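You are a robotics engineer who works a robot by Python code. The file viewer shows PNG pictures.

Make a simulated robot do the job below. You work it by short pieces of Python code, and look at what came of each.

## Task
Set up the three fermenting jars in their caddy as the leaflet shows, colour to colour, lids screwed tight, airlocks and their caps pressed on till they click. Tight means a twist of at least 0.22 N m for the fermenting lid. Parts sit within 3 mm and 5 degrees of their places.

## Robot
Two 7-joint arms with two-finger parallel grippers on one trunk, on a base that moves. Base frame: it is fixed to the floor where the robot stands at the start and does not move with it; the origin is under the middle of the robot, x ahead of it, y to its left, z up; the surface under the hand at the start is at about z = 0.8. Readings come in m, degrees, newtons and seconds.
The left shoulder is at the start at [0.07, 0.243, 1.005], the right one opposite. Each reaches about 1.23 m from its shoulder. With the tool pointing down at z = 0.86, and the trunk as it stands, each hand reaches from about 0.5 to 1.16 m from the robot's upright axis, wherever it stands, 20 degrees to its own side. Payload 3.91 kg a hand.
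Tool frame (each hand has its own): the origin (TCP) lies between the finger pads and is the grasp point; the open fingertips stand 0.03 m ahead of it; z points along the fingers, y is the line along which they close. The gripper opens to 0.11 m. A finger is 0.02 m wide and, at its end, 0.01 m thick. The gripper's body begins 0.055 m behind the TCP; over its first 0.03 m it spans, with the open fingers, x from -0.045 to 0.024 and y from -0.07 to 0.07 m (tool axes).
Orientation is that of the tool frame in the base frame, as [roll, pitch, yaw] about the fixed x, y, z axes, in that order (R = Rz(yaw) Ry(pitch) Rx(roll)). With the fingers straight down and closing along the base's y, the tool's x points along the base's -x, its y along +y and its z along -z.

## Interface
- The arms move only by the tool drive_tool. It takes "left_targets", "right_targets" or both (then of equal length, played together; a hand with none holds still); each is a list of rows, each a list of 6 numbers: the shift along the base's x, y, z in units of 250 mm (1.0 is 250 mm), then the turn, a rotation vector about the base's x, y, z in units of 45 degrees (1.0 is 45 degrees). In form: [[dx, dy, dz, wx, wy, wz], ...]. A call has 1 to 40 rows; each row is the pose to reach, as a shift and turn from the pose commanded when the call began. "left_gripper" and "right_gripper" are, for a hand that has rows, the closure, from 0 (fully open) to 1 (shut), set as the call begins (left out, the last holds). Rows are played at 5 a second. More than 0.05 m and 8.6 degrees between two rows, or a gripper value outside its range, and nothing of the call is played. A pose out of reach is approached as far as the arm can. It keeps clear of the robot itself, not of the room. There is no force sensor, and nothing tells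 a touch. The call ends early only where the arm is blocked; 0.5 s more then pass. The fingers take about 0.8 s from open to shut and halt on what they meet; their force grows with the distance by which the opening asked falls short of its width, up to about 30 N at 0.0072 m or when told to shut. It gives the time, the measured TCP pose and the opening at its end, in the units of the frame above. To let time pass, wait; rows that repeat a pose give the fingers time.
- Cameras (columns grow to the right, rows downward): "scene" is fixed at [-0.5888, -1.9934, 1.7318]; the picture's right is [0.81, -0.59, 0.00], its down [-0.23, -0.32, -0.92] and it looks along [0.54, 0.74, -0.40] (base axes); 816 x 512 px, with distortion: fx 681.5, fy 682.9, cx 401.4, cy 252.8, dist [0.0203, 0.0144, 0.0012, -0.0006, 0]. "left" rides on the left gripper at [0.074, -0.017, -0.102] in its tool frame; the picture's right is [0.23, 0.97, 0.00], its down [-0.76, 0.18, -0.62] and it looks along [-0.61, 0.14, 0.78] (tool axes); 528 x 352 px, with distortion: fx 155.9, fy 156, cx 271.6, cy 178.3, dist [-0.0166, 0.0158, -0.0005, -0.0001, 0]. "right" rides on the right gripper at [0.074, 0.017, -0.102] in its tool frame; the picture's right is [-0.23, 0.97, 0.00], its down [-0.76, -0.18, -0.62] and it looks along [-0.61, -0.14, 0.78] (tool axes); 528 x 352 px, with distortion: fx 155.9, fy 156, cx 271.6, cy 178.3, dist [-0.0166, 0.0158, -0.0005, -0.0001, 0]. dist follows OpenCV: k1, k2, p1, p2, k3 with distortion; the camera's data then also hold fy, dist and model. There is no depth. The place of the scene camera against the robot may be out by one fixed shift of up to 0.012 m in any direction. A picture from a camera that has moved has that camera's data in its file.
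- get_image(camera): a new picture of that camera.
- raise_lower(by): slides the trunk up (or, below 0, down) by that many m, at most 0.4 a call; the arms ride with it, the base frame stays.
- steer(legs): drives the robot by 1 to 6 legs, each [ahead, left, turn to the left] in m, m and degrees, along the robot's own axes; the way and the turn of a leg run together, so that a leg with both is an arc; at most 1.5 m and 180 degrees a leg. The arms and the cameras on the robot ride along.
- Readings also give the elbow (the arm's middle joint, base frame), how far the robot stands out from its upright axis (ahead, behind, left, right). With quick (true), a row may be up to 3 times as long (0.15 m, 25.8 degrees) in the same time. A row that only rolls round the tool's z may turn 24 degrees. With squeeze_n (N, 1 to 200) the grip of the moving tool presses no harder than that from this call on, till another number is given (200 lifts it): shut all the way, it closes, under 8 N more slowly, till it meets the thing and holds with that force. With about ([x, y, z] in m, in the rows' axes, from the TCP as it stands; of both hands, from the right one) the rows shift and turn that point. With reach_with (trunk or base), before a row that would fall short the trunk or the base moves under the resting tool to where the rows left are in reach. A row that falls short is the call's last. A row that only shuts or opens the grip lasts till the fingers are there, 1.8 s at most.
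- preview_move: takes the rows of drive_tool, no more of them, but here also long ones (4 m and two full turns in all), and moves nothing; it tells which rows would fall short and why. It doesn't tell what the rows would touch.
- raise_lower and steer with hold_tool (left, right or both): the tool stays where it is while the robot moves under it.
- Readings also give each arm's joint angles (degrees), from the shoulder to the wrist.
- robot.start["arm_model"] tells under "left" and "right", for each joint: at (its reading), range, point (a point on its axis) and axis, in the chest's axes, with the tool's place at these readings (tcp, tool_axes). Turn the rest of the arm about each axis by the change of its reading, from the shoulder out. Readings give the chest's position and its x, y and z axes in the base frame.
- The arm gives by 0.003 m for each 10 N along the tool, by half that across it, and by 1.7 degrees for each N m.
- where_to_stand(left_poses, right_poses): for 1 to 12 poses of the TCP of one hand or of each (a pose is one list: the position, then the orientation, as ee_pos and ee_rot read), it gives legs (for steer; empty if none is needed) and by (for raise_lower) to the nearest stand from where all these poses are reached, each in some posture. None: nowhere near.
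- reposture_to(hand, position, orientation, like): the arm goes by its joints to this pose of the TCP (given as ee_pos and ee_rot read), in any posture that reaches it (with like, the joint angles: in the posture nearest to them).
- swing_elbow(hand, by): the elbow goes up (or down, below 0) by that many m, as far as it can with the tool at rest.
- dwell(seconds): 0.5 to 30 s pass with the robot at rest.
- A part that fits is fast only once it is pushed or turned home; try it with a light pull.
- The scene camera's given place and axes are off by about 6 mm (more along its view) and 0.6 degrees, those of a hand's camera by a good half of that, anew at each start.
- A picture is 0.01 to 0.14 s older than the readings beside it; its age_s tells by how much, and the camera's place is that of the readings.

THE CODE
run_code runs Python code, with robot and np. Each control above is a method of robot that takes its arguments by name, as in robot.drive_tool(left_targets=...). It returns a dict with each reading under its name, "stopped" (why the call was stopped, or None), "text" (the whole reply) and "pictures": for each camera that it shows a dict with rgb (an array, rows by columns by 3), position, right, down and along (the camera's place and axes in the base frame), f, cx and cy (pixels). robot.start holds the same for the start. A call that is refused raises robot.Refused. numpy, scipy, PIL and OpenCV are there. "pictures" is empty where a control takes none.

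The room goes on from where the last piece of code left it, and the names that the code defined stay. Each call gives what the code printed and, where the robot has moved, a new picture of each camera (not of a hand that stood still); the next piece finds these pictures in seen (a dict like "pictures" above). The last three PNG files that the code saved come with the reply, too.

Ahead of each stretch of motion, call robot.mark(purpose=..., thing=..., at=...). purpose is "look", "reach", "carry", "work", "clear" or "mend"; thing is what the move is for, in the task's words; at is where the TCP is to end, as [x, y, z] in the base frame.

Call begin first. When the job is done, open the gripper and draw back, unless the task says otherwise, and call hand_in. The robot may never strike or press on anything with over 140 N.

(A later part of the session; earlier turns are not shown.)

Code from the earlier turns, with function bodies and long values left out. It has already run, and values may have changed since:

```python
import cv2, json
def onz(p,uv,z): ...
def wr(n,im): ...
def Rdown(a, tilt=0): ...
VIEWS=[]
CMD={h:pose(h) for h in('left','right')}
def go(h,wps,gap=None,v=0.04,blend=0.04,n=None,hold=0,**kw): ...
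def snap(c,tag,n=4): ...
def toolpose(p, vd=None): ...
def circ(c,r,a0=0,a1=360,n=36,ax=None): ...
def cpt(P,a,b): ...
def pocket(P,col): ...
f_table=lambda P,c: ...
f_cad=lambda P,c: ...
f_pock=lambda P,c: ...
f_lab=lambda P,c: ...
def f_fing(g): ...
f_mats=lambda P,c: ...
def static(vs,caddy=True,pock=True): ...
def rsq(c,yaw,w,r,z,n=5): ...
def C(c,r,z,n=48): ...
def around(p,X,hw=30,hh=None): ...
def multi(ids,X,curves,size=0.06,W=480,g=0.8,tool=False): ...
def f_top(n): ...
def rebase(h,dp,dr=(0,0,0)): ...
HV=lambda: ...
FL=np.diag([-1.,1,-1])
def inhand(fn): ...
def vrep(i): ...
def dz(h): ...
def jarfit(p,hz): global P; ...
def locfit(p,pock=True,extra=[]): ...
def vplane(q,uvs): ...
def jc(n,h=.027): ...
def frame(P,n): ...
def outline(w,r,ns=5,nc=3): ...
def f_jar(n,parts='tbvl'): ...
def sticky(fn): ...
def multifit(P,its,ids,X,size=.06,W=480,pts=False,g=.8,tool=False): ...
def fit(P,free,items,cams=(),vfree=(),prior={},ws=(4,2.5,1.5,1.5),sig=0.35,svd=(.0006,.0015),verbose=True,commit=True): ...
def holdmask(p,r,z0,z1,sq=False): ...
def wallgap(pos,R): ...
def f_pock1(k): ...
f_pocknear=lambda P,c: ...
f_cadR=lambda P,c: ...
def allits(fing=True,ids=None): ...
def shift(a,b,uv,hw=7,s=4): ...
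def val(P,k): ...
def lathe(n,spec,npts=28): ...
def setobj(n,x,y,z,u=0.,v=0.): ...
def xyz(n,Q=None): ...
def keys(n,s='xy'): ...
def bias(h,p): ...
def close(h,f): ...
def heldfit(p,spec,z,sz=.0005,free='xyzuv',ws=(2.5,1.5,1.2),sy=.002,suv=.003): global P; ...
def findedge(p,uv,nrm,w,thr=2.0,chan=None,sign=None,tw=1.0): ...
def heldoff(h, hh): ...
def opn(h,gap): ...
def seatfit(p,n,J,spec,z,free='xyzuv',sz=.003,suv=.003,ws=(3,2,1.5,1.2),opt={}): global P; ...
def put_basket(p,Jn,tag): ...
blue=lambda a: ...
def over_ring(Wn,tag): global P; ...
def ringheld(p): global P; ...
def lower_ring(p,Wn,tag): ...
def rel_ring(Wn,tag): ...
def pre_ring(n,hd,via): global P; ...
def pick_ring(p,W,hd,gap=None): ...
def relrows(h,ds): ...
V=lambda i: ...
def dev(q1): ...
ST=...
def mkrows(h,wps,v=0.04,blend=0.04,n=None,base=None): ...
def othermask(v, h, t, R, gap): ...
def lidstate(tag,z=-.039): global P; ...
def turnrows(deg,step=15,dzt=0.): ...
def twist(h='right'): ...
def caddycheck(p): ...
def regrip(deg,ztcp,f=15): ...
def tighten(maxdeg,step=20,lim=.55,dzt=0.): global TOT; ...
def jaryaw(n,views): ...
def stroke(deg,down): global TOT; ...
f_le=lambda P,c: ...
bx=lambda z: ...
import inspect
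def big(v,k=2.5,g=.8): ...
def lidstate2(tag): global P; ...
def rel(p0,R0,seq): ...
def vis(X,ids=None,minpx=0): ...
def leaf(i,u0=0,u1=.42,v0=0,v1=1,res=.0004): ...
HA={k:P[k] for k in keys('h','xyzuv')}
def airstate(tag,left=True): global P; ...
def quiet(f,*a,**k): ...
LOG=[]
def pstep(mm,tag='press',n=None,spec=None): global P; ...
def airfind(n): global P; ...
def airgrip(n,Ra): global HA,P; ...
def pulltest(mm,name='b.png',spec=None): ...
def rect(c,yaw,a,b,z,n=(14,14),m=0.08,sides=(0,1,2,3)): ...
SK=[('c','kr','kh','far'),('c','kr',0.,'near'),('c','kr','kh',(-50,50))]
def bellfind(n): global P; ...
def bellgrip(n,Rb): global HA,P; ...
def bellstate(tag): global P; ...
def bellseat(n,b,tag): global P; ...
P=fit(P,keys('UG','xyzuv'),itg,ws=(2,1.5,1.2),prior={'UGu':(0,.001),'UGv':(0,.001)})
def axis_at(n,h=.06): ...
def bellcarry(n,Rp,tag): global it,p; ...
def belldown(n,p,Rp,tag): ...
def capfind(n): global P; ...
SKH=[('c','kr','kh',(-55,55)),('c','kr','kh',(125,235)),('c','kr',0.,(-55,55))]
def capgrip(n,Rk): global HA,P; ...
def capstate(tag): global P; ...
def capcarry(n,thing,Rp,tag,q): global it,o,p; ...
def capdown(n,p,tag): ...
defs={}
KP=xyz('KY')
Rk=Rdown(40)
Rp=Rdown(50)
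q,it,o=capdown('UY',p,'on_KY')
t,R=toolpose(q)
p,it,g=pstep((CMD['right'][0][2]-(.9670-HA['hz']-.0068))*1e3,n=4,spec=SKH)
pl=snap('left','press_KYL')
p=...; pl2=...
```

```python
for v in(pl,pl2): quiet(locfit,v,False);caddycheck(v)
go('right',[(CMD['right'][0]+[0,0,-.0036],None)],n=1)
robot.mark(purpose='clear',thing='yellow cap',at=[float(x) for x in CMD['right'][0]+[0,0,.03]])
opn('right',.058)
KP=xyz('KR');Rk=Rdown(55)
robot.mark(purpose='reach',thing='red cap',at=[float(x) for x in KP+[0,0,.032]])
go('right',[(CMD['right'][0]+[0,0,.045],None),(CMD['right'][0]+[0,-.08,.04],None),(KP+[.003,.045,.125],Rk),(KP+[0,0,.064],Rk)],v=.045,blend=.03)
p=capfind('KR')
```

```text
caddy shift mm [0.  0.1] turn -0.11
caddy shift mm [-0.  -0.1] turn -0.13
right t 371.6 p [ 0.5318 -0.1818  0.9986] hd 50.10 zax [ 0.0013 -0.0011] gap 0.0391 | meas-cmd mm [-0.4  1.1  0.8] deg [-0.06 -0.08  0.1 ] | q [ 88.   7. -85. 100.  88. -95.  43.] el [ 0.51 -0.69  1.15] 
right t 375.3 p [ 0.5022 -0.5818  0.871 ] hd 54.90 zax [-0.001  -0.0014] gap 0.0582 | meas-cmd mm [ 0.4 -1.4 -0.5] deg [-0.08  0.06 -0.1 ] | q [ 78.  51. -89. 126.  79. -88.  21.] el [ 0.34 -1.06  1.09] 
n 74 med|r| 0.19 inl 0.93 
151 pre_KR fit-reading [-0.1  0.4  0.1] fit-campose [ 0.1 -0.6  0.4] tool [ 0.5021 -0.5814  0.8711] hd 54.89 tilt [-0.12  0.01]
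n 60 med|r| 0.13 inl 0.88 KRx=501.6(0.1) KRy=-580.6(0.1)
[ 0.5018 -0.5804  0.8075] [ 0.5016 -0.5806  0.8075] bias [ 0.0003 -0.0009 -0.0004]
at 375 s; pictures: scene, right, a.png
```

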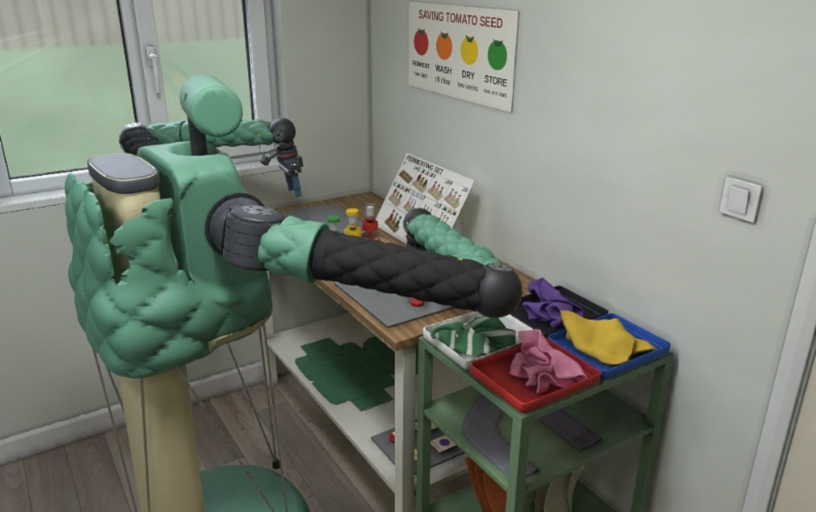

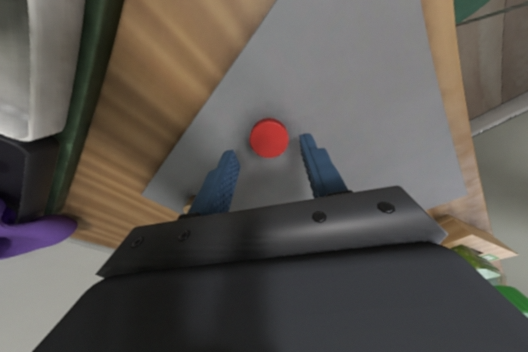

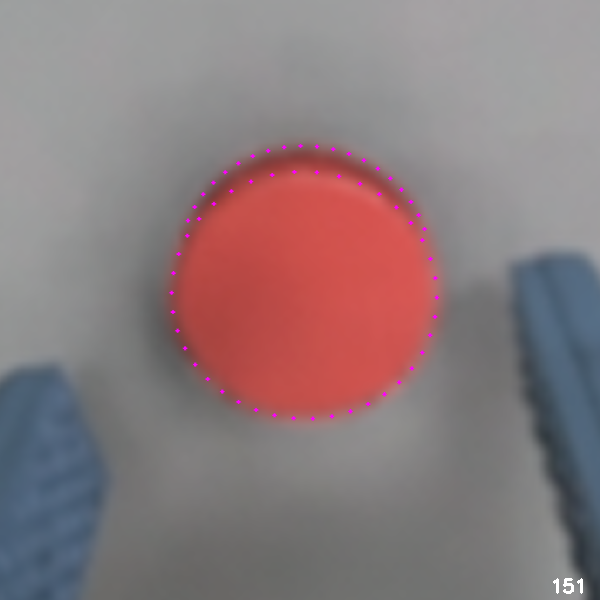

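```python
q,it=capgrip('KR',Rk)
wr('a.png',multifit(P,it,[q['id']],FL@(xyz('h')+[0,0,.005]),.04,500,tool=True))
assert abs(ST['right_finger_gap']-.04)<.0025 and abs(P['hx'])<.003
P.update(URx=.6159,URy=-.1601)
Rp=Rdown(65);Q=capcarry('UR','red cap',Rp,'pre_KRJ',q)
```

```text
right t 376.2 p [ 0.5005 -0.5808  0.8398] hd 54.90 zax [-0.002  -0.0029] gap 0.0543 | meas-cmd mm [-0.9 -0.7 -0.1] deg [-0.16  0.11 -0.1 ] | q [ 76.  50. -90. 125.  76. -86.  21.] el [ 0.34 -1.05  1.08] 
right t 377.3 p [ 0.5021 -0.581   0.8405] hd 54.80 zax [0.002  0.0029] gap 0.0393 | meas-cmd mm [ 0.7 -0.9  0.6] deg [ 0.16 -0.12 -0.2 ] | q [ 76.  50. -90. 125.  76. -86.  21.] el [ 0.33 -1.06  1.08] 
n 60 med|r| 0.15 inl 0.92 
152 grip_KR fit-reading [-0.1  0.  -0.5] fit-campose [0.9 0.  0.4] tool [ 0.502 -0.581  0.84 ] hd 54.88 tilt [0.04 0.19]
n 23 med|r| 0.14 inl 0.96 hx=-0.4(0.2) hy=-0.1(0.2) hz=-32.5(0.4) hu=-0.0(0.3)deg hv=-0.0(0.3)deg
[ 0.5018 -0.5813  0.8075] [ 0.5016 -0.5806  0.8075]
right t 380.8 p [ 0.6165 -0.1601  1.0206] hd 64.90 zax [ 0.0001 -0.0039] gap 0.0393 | meas-cmd mm [ 0.5 -0.4 -0.9] deg [-0.22 -0.01 -0.1 ] | q [ 90.   3. -84.  86.  89. -96.  19.] el [ 0.51 -0.65  1.17] 
n 92 med|r| 0.11 inl 0.95 
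153 pre_KRJ fit-reading [0.1 0.3 1. ] fit-campose [-0.3  0.4  1.1] tool [ 0.6166 -0.1598  1.0216] hd 64.77 tilt [-0.03 -0.21]
n 47 med|r| 0.14 inl 0.87 hx=0.0(0.4) hy=-0.1(0.2) hz=-32.7(0.6) hu=-1.1(0.8)deg hv=-0.1(0.5)deg
base [ 0.6167 -0.1599  0.9888] true-cmd mm [ 0.6 -0.1  0.1] dz -0.9 gap 0.0393
n 27 med|r| 0.18 inl 1.00 URx=616.9(0.2) URy=-159.4(0.2)
[ 0.6159 -0.1601  0.9045]
at 381 s; pictures: scene, right, a.png, b.png
```

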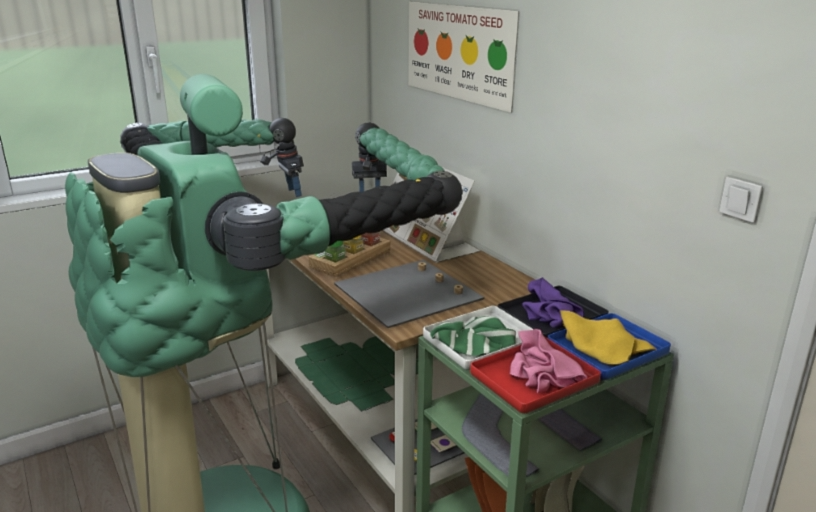

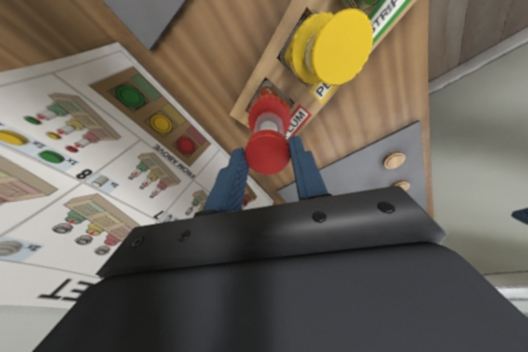

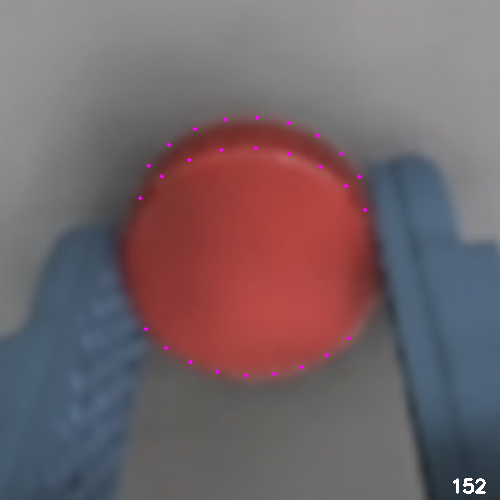

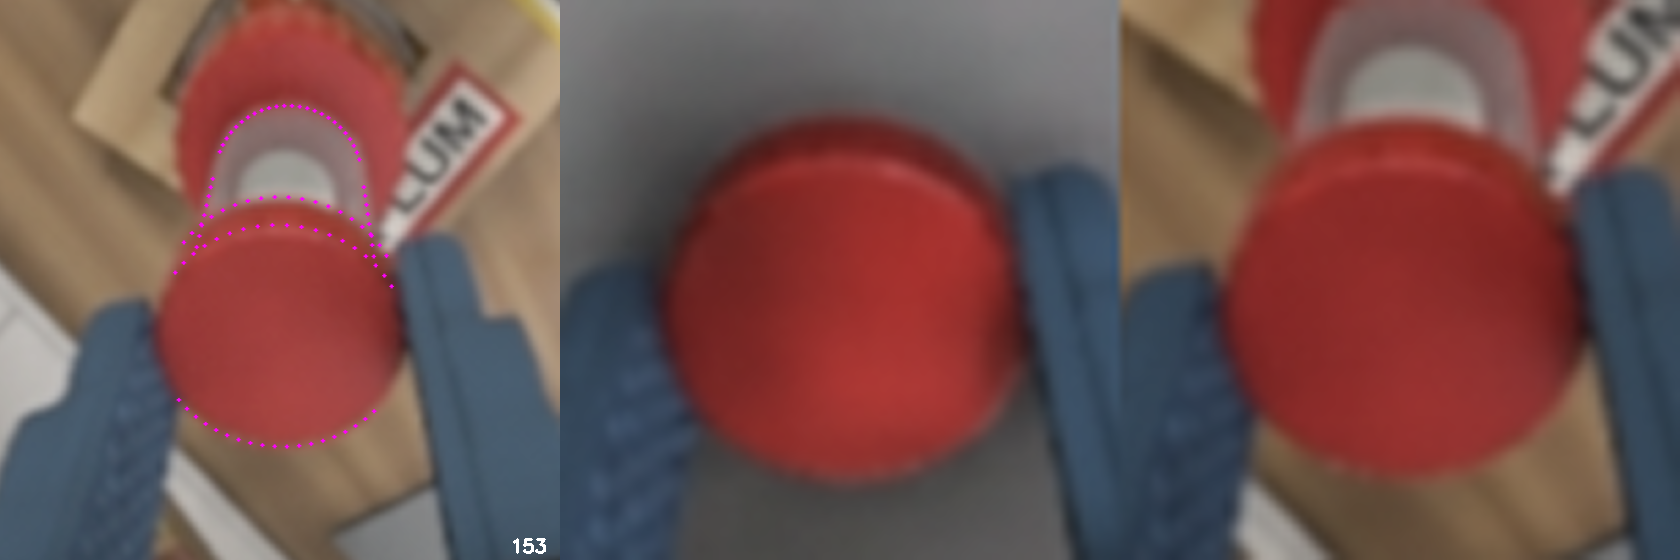

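```python
P.update(URx=.6161,URy=-.1597)
q,it,o=capdown('UR',p,'on_KR')
t,R=toolpose(q)
assert t[2]-CMD['right'][0][2]<.0009 and abs(P['hu'])<np.radians(3)/10 and o[2]<.9740
HA.update(hx=P['hx'],hy=0.,hu=np.radians(-.8)/10,hv=0.)
robot.mark(purpose='work',thing='red cap',at=[float(x) for x in CMD['right'][0]-[0,0,.005]])
p,it,g=pstep((CMD['right'][0][2]-(.9670-HA['hz']-.0068))*1e3,n=4,spec=SKH)
pl=snap('left','press_KRL')
if g>5 and LOG[-1][3]<.9680:
    p=pulltest(g+2.5,spec=SKH)
    pl2=snap('left','pull_KRL')
    A_=pl['rgb'].astype(float);B_=pl2['rgb'].astype(float);B_*=A_.mean((0,1))/B_.mean((0,1))
    wr('c.png',cv2.resize(np.hstack([pl['rgb'][50:200,50:250],np.clip(128+3*(A_-B_),0,255).astype(np.uint8)[50:200,50:250]]),None,fx=4,fy=4,interpolation=cv2.INTER_CUBIC))
```

```text
shift [-0.2976  0.3125]
right t 382.0 p [ 0.6159 -0.1587  1.0061] hd 64.90 zax [-0.0006 -0.0055] gap 0.0392 | meas-cmd mm [0.2 0.7 0.7] deg [-0.31  0.04 -0.1 ] | q [ 89.   3. -85.  87.  88. -94.  19.] el [ 0.51 -0.65  1.17] 
n 83 med|r| 0.08 inl 0.96 
154 on_KR fit-reading [-0.3 -0.1 -0.3] fit-campose [-0.2 -0.2  1.7] tool [ 0.6156 -0.1588  1.0058] hd 64.82 tilt [-0.09 -0.31]
n 47 med|r| 0.12 inl 0.83 hx=-0.2(0.4) hy=-0.2(0.2) hz=-32.5(0.7) hu=-0.9(0.9)deg hv=-0.2(0.5)deg
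base [ 0.6156 -0.1592  0.9734] true-cmd mm [-0.2  0.6  0.4] dz 0.7 gap 0.0392
axis [ 0.6161 -0.1597  0.9045] off 0.7
id 155 cmd z 0.9927 give read 6.0 seen 6.8 in hand [ -0.2  -0.1 -32.6] part [ 0.6164 -0.1595  0.9669] gap 0.0392
id 157 cmd z 1.0019 give read -1.8 seen -1.2 in hand [ -0.2  -0.1 -32.5] part [ 0.6154 -0.1594  0.9683] gap 0.0391
at 384 s; pictures: scene, right, b.png, c.png
```

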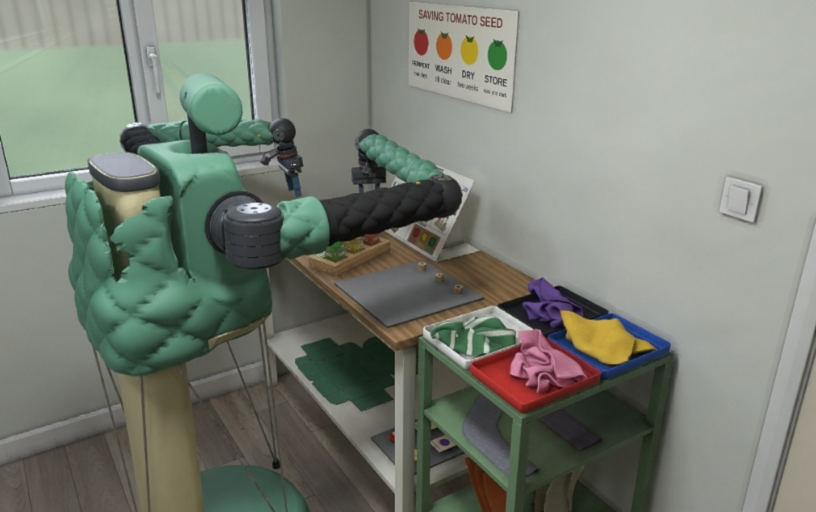

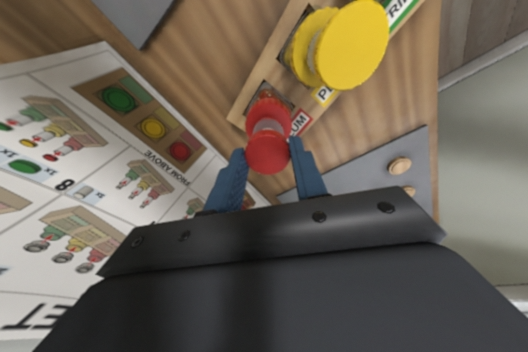

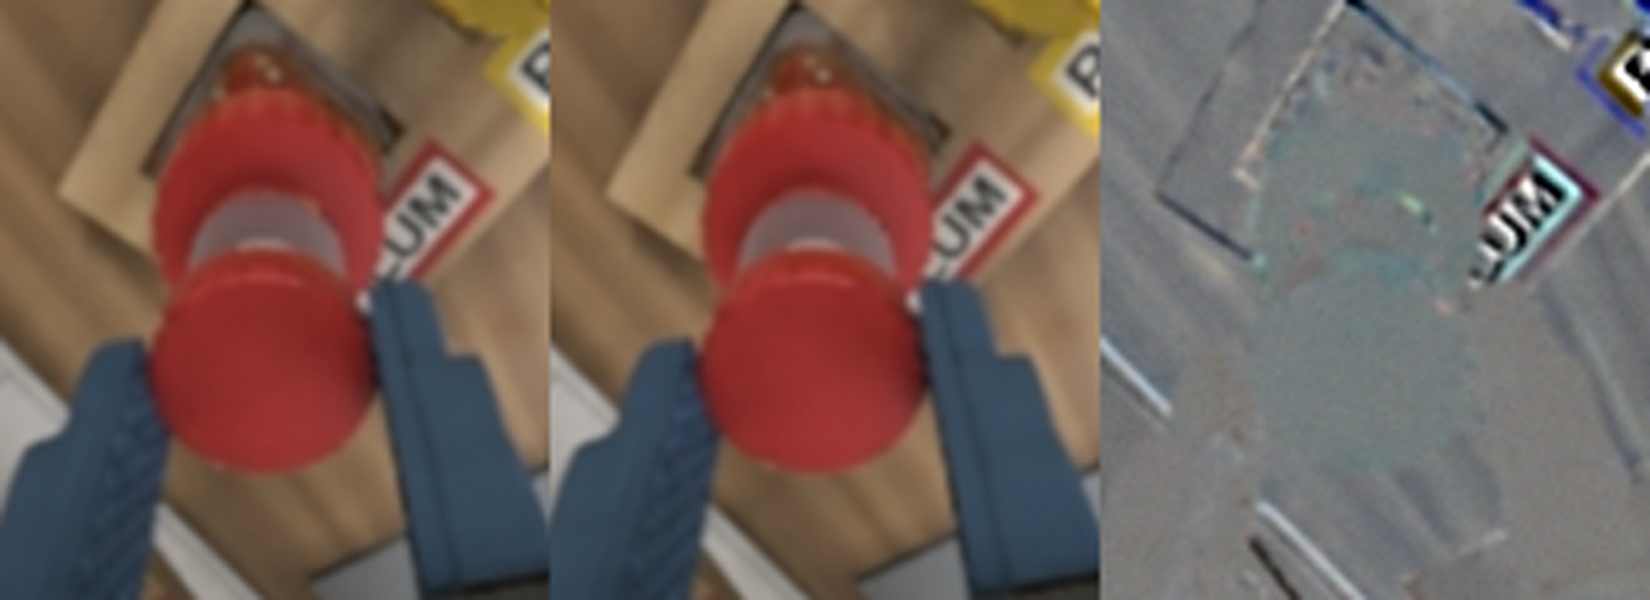

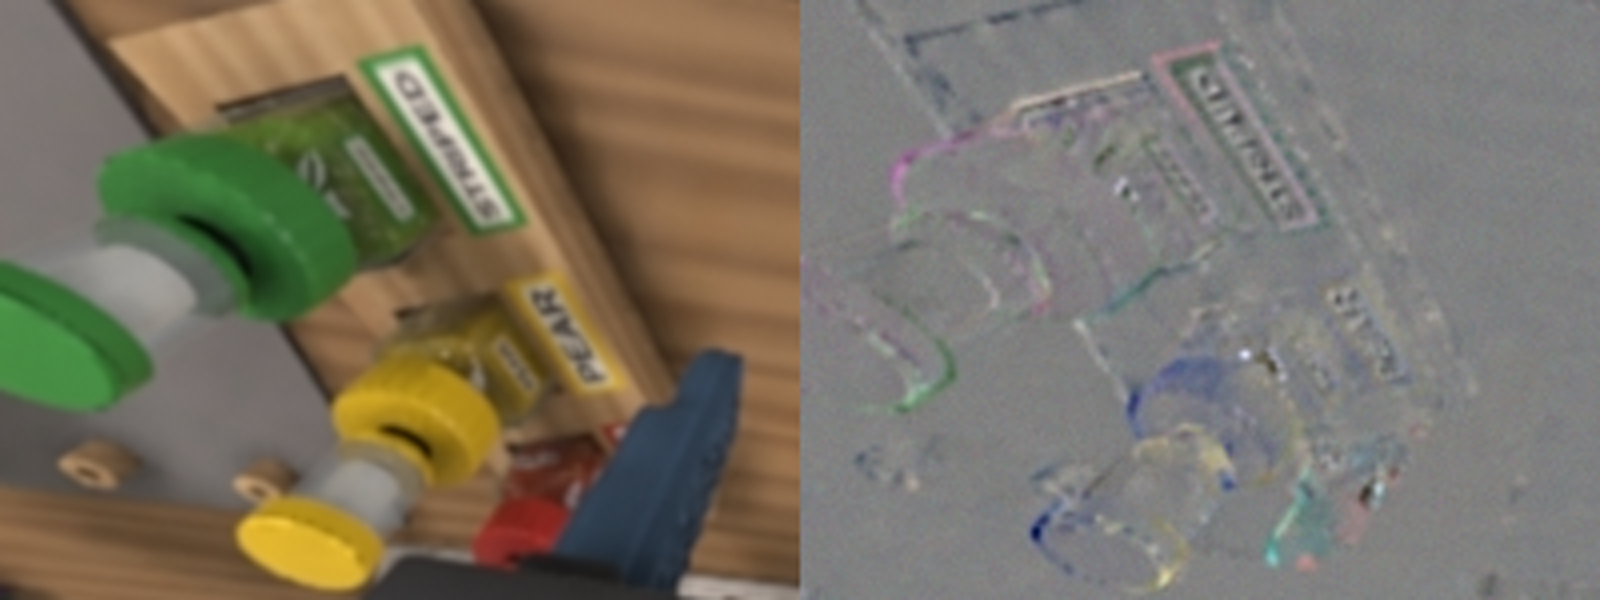

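```python
go('right',[(CMD['right'][0]+[0,0,-.0034],None)],n=1)
robot.mark(purpose='clear',thing='red cap',at=[.58,-.36,1.07])
opn('right',.062)
go('right',[(CMD['right'][0]+[0,0,.06],None),((.58,-.36,1.07),Rdown(20))],v=.04,blend=.03)
p=snap('right','final');locfit(p,False);caddycheck(p)
pl=snap('left','finalL');locfit(pl,False)
wr('a.png',big(p));wr('b.png',big(pl))
```

```text
right t 384.6 p [ 0.6149 -0.1587  0.9989] hd 64.80 zax [ 0.0033 -0.0054] gap 0.0391 | meas-cmd mm [-0.8  0.7  0.4] deg [-0.31 -0.19 -0.2 ] | q [ 89.   3. -85.  87.  88. -94.  19.] el [ 0.51 -0.66  1.16] 
right t 387.7 p [ 0.5795 -0.3599  1.0687] hd 20.00 zax [0.0027 0.0028] gap 0.0623 | meas-cmd mm [-0.5  0.1 -1.3] deg [ 0.16 -0.15  0.  ] | q [ 92.  24. -82. 108.  94. -98.  64.] el [ 0.48 -0.85  1.19] 
n 170 med|r| 0.11 inl 0.92 
159 final fit-reading [0.4 0.5 1. ] fit-campose [-0.1  1.6  0.7] tool [ 0.5799 -0.3594  1.0697] hd 19.97 tilt [0.19 0.13]
caddy shift mm [0.5 0.3] turn -0.05
n 205 med|r| 0.15 inl 0.88 
160 finalL fit-reading [-0.5 -0.6  0.8] fit-campose [-1.2 -0.1 -0. ] tool [0.4295 0.0305 1.0301] hd -9.91 tilt [ 7.88 -1.51]
at 388 s; pictures: scene, right, a.png, b.png
```

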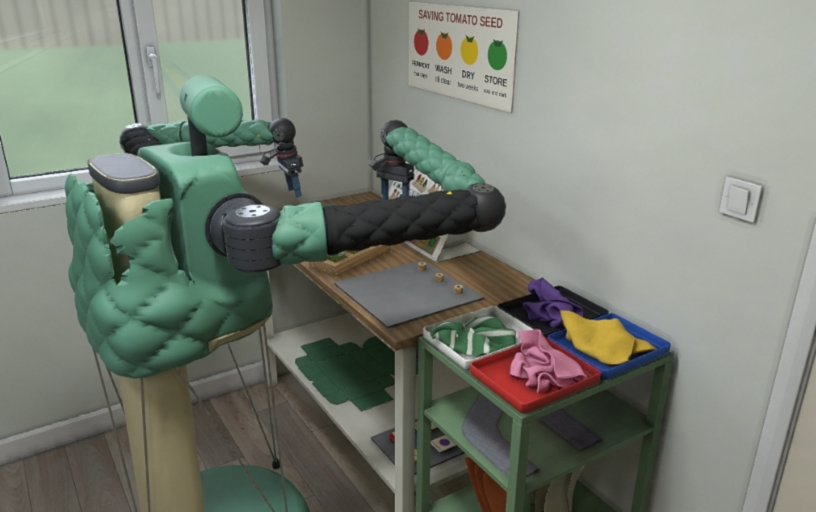

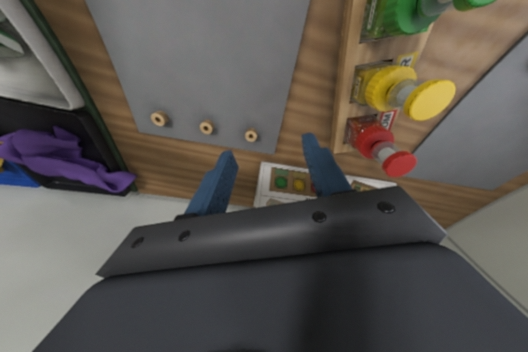

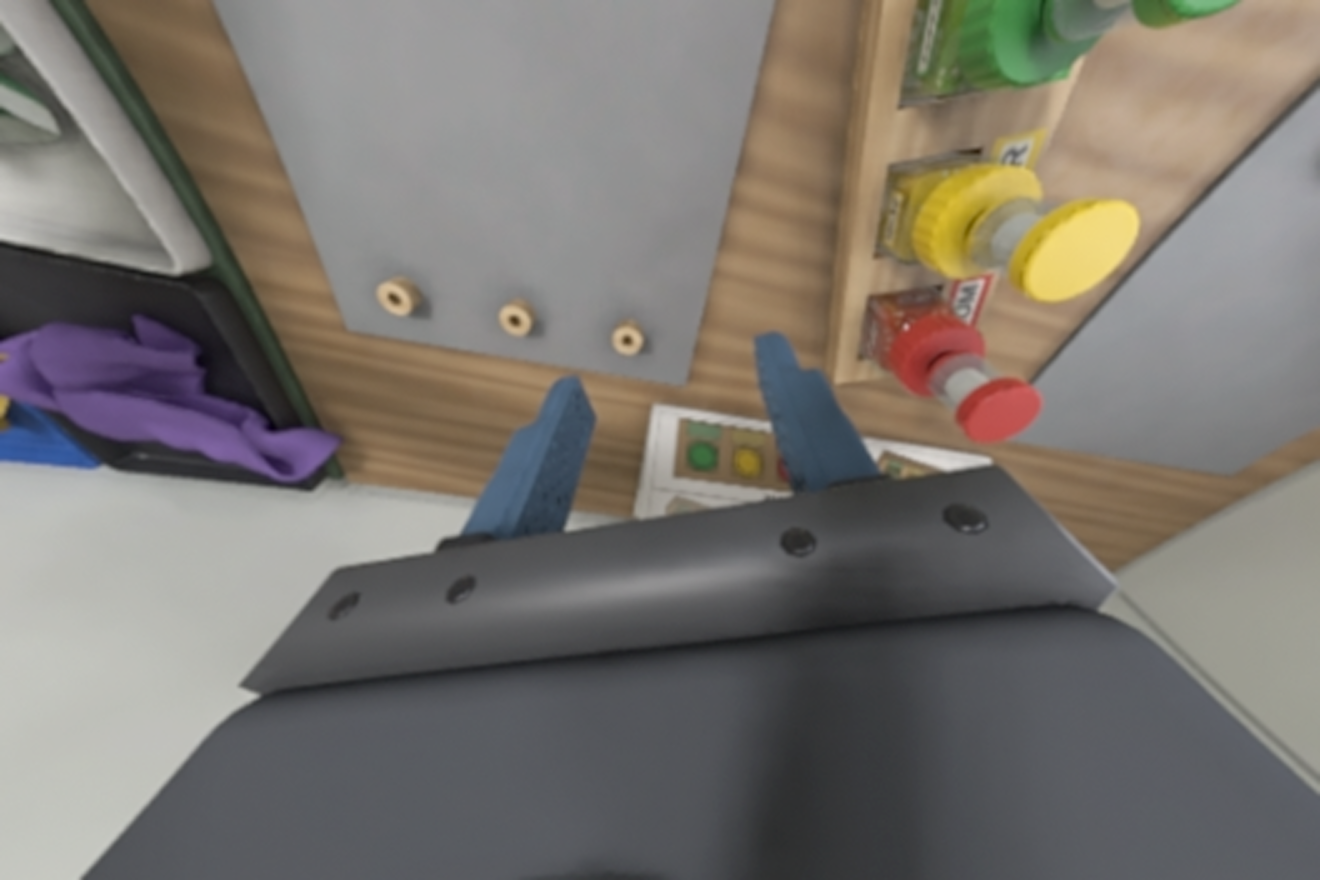

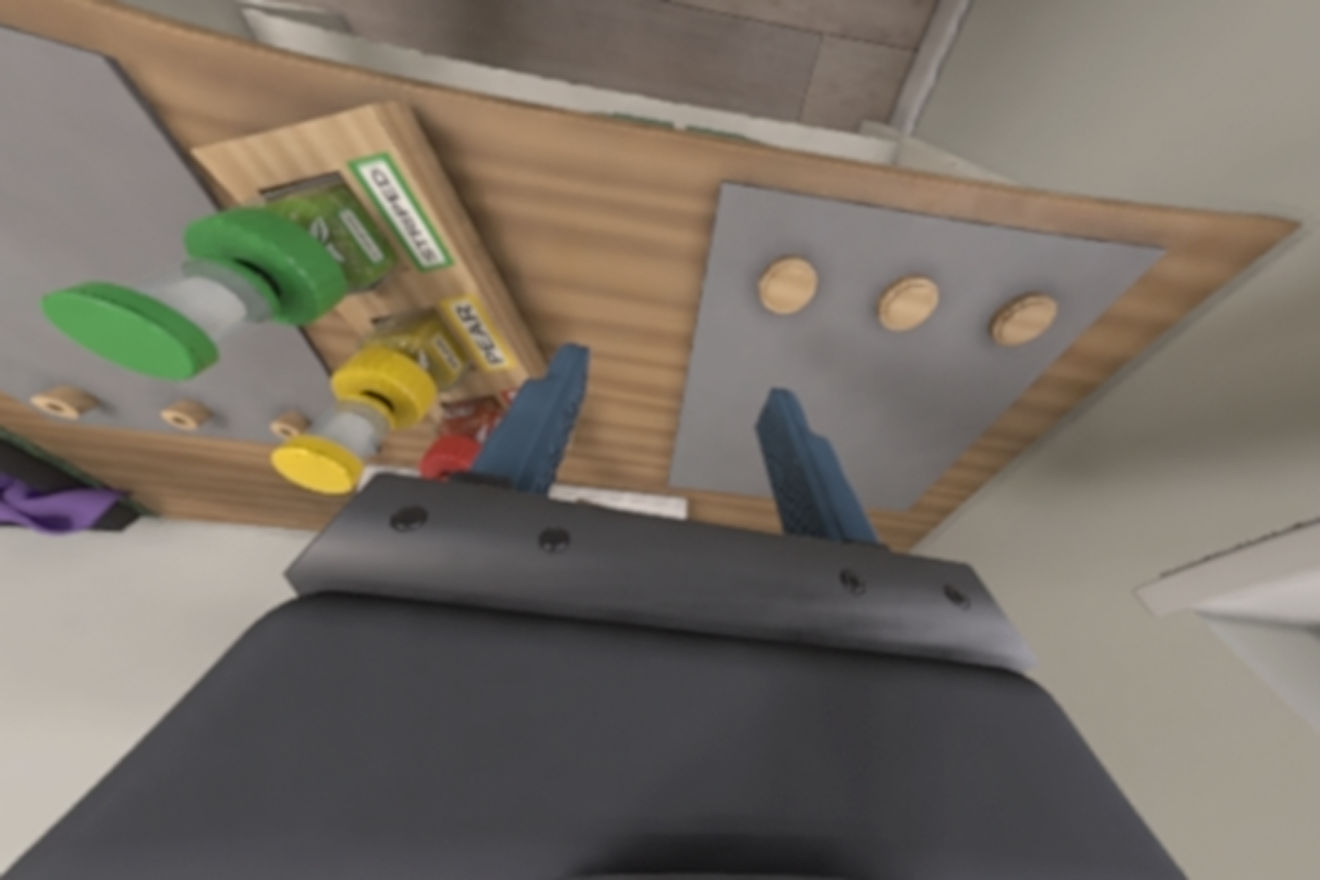

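```python
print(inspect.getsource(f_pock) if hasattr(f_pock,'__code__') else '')
print({k_:round(float(v_),4) for k_,v_ in P.items() if k_[0] in 'cp' and isinstance(v_,float)})
allits=[]
for col,T,U,J in(('G','TG','UG','JG'),('Y','TY','UY','JY'),('R','TR','UR','JR')):
    u=xyz(U);vs=[p,pl] if col!='R' else [p]
    zp=lambda n,z:{n+'z':(z,.002 if len(vs)>1 else .0003),n+'u':(0,.006),n+'v':(0,.006)}
    setobj('Kf'+col,u[0],u[1],.967);setobj('Ff'+col,u[0],u[1],.9372);setobj('Tf'+col,u[0],u[1],.8882)
    for n,spec,z in(('Kf'+col,SK,.967),('Ff'+col,[('s','br',.001,'br',.013,5),('c','br',0.,'near')],.9372),('Tf'+col,[('c','lr',0.,'near'),('c','lr','lh',(-75,75))],.8882)):
        its=[(v,lathe(n,spec,40),{}) for v in vs];print(n,end=' ')
        P=fit(P,keys(n,'xyzuv'),its,ws=(2,1.5,1.2),prior=zp(n,z));allits+=its
    its=[(v,f_jar(J,'l'),{}) for v in vs];print(J,end=' ')
    P=fit(P,[J+'x',J+'y',J+'_yaw'],its,ws=(2,1.5,1.2),prior={J+'x':(P['Tf'+col+'x'],.0005),J+'y':(P['Tf'+col+'y'],.0005)});allits+=its
wr('a.png',np.hstack([multifit(P,allits,[p['id']],np.r_[.55,-.18,.92],.09,900),multifit(P,allits,[pl['id']],np.r_[.48,-.195,.92],.1,900)]))
s=robot.get_image(camera='scene')['pictures']['scene']['rgb']
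wr('b.png',cv2.resize(np.hstack([VIEWS[0]['rgb'][130:450,270:690],s[130:450,270:690]]),None,fx=2.2,fy=2.2,interpolation=cv2.INTER_CUBIC))
```

```text
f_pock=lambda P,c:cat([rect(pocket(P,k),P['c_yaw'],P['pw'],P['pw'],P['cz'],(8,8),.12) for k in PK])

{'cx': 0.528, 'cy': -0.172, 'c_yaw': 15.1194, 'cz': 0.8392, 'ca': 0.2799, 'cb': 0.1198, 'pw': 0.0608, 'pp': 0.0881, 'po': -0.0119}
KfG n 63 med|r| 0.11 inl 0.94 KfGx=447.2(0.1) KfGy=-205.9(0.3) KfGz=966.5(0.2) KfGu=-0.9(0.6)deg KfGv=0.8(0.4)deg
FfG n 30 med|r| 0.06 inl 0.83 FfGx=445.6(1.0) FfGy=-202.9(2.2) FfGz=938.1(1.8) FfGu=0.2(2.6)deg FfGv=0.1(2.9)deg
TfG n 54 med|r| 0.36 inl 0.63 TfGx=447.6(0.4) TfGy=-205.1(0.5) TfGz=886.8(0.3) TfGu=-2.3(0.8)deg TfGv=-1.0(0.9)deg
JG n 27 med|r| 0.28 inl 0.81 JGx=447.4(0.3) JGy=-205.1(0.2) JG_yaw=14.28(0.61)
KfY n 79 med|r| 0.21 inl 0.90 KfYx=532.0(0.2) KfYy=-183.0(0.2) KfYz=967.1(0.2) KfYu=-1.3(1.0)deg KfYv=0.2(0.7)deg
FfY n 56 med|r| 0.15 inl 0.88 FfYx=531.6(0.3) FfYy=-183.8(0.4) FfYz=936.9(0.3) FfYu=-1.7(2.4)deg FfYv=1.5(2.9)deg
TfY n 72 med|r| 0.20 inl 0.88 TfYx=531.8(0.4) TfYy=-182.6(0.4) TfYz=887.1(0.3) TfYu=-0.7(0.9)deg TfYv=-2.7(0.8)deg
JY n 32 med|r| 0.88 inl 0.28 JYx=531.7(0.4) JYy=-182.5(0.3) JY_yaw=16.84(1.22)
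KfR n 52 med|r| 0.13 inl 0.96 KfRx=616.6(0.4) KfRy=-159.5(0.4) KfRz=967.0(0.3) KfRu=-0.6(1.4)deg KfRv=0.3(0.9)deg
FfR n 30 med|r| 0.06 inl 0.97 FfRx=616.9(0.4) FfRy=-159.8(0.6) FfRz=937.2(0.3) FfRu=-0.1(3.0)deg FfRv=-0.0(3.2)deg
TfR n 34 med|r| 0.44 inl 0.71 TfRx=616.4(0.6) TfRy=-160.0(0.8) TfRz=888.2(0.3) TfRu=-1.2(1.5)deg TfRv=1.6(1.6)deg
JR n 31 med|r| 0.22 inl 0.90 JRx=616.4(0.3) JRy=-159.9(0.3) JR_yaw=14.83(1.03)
at 388 s; pictures: a.png, b.png
```

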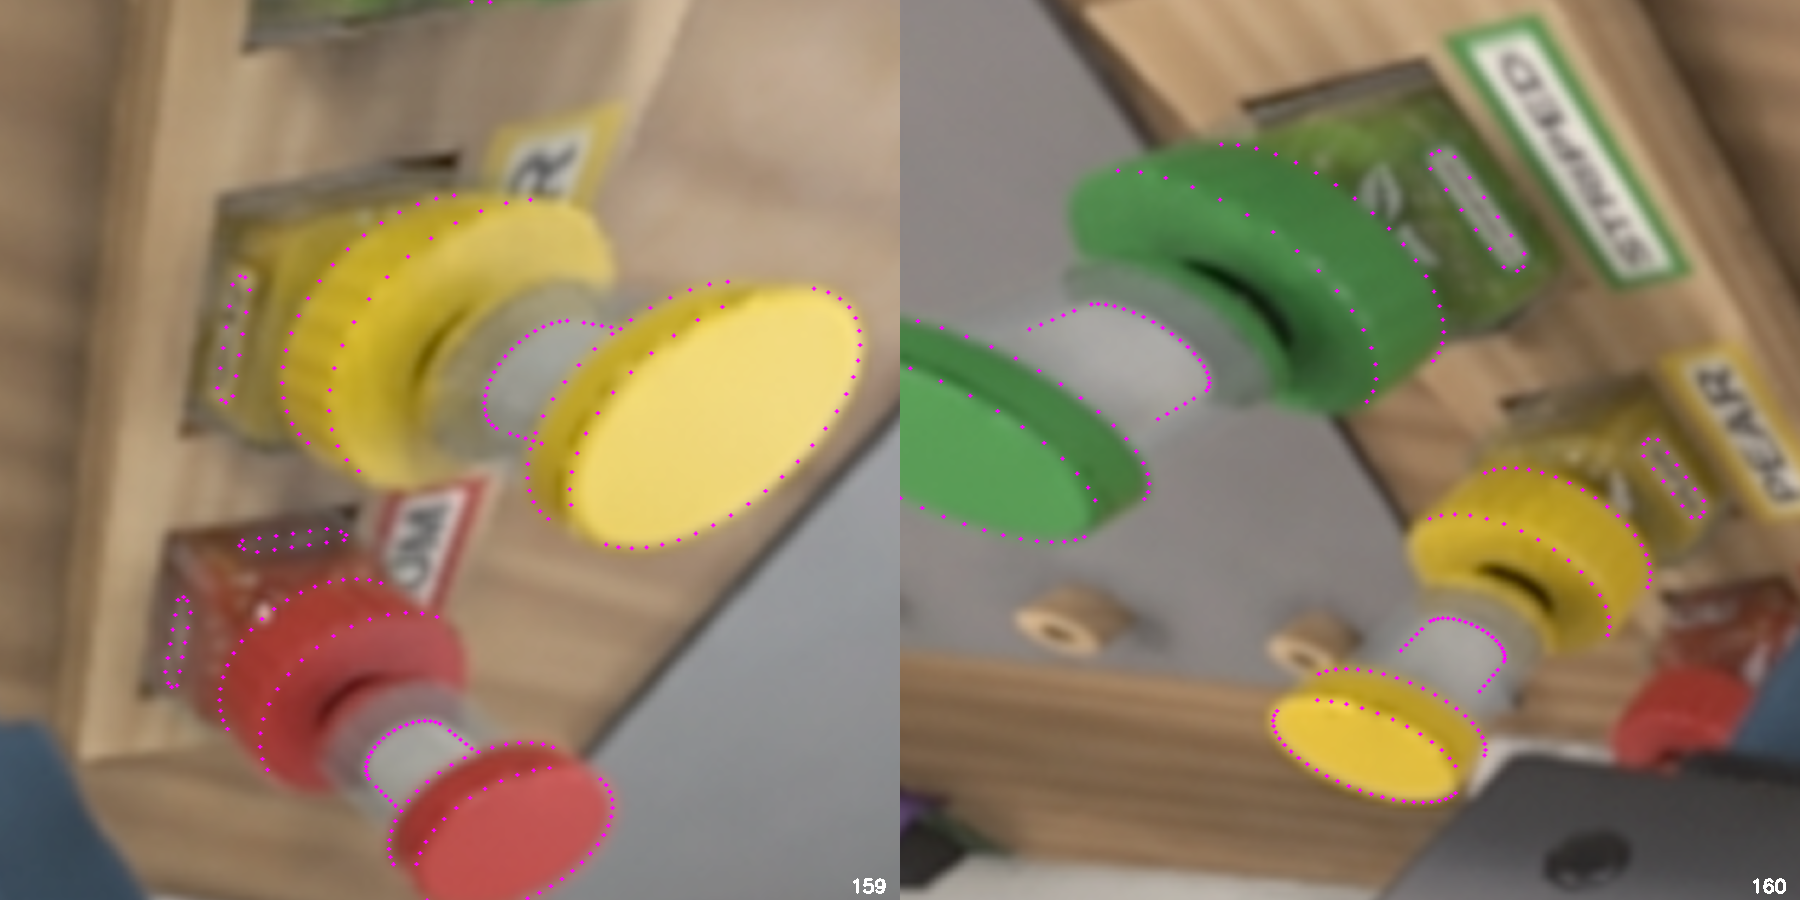

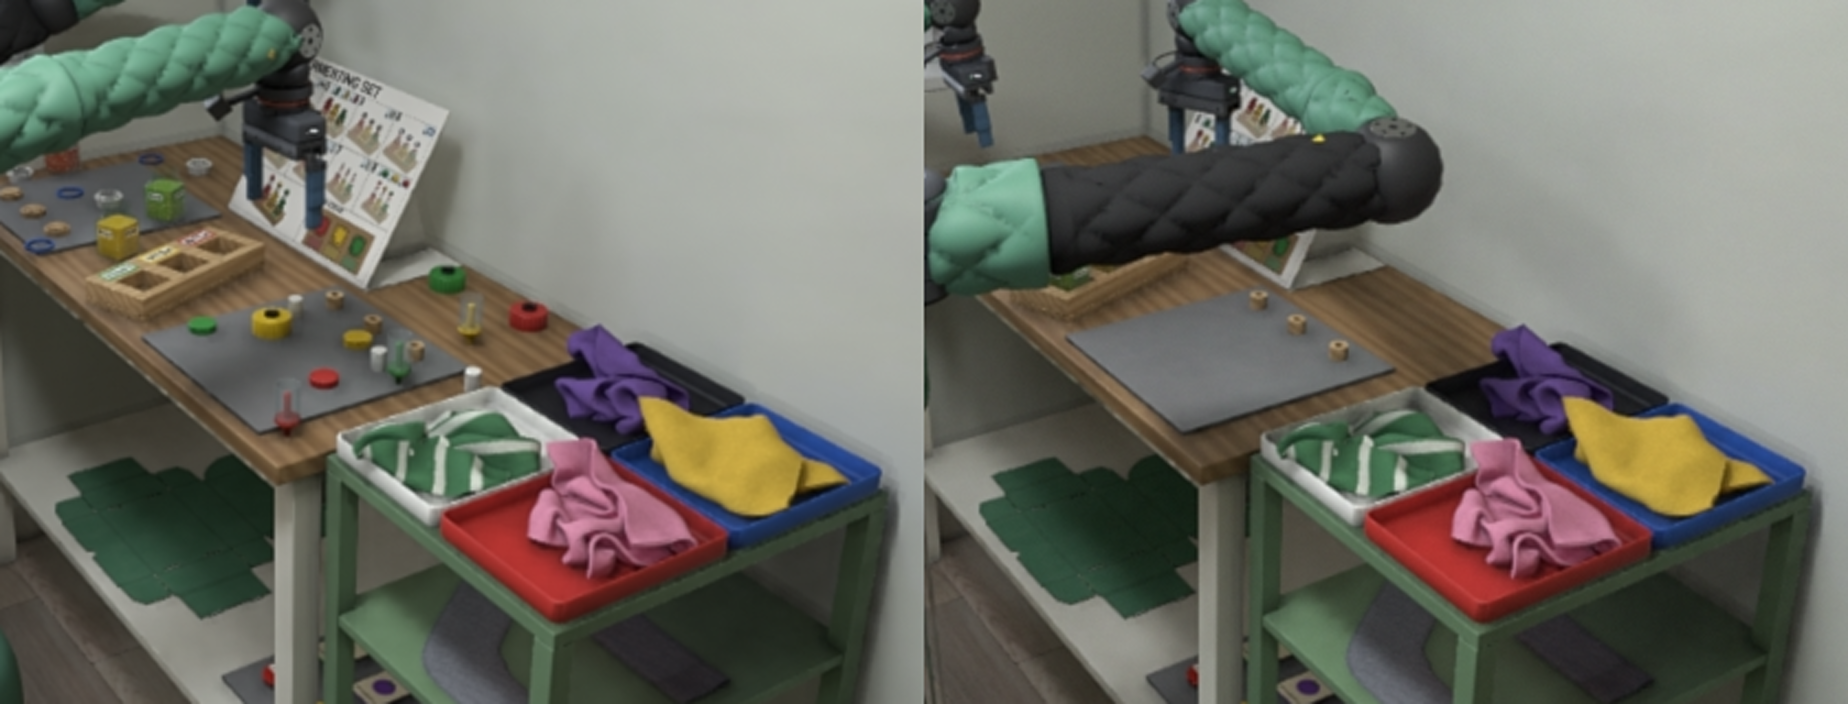

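Request:
hand_in()

```text
Handed in.
```

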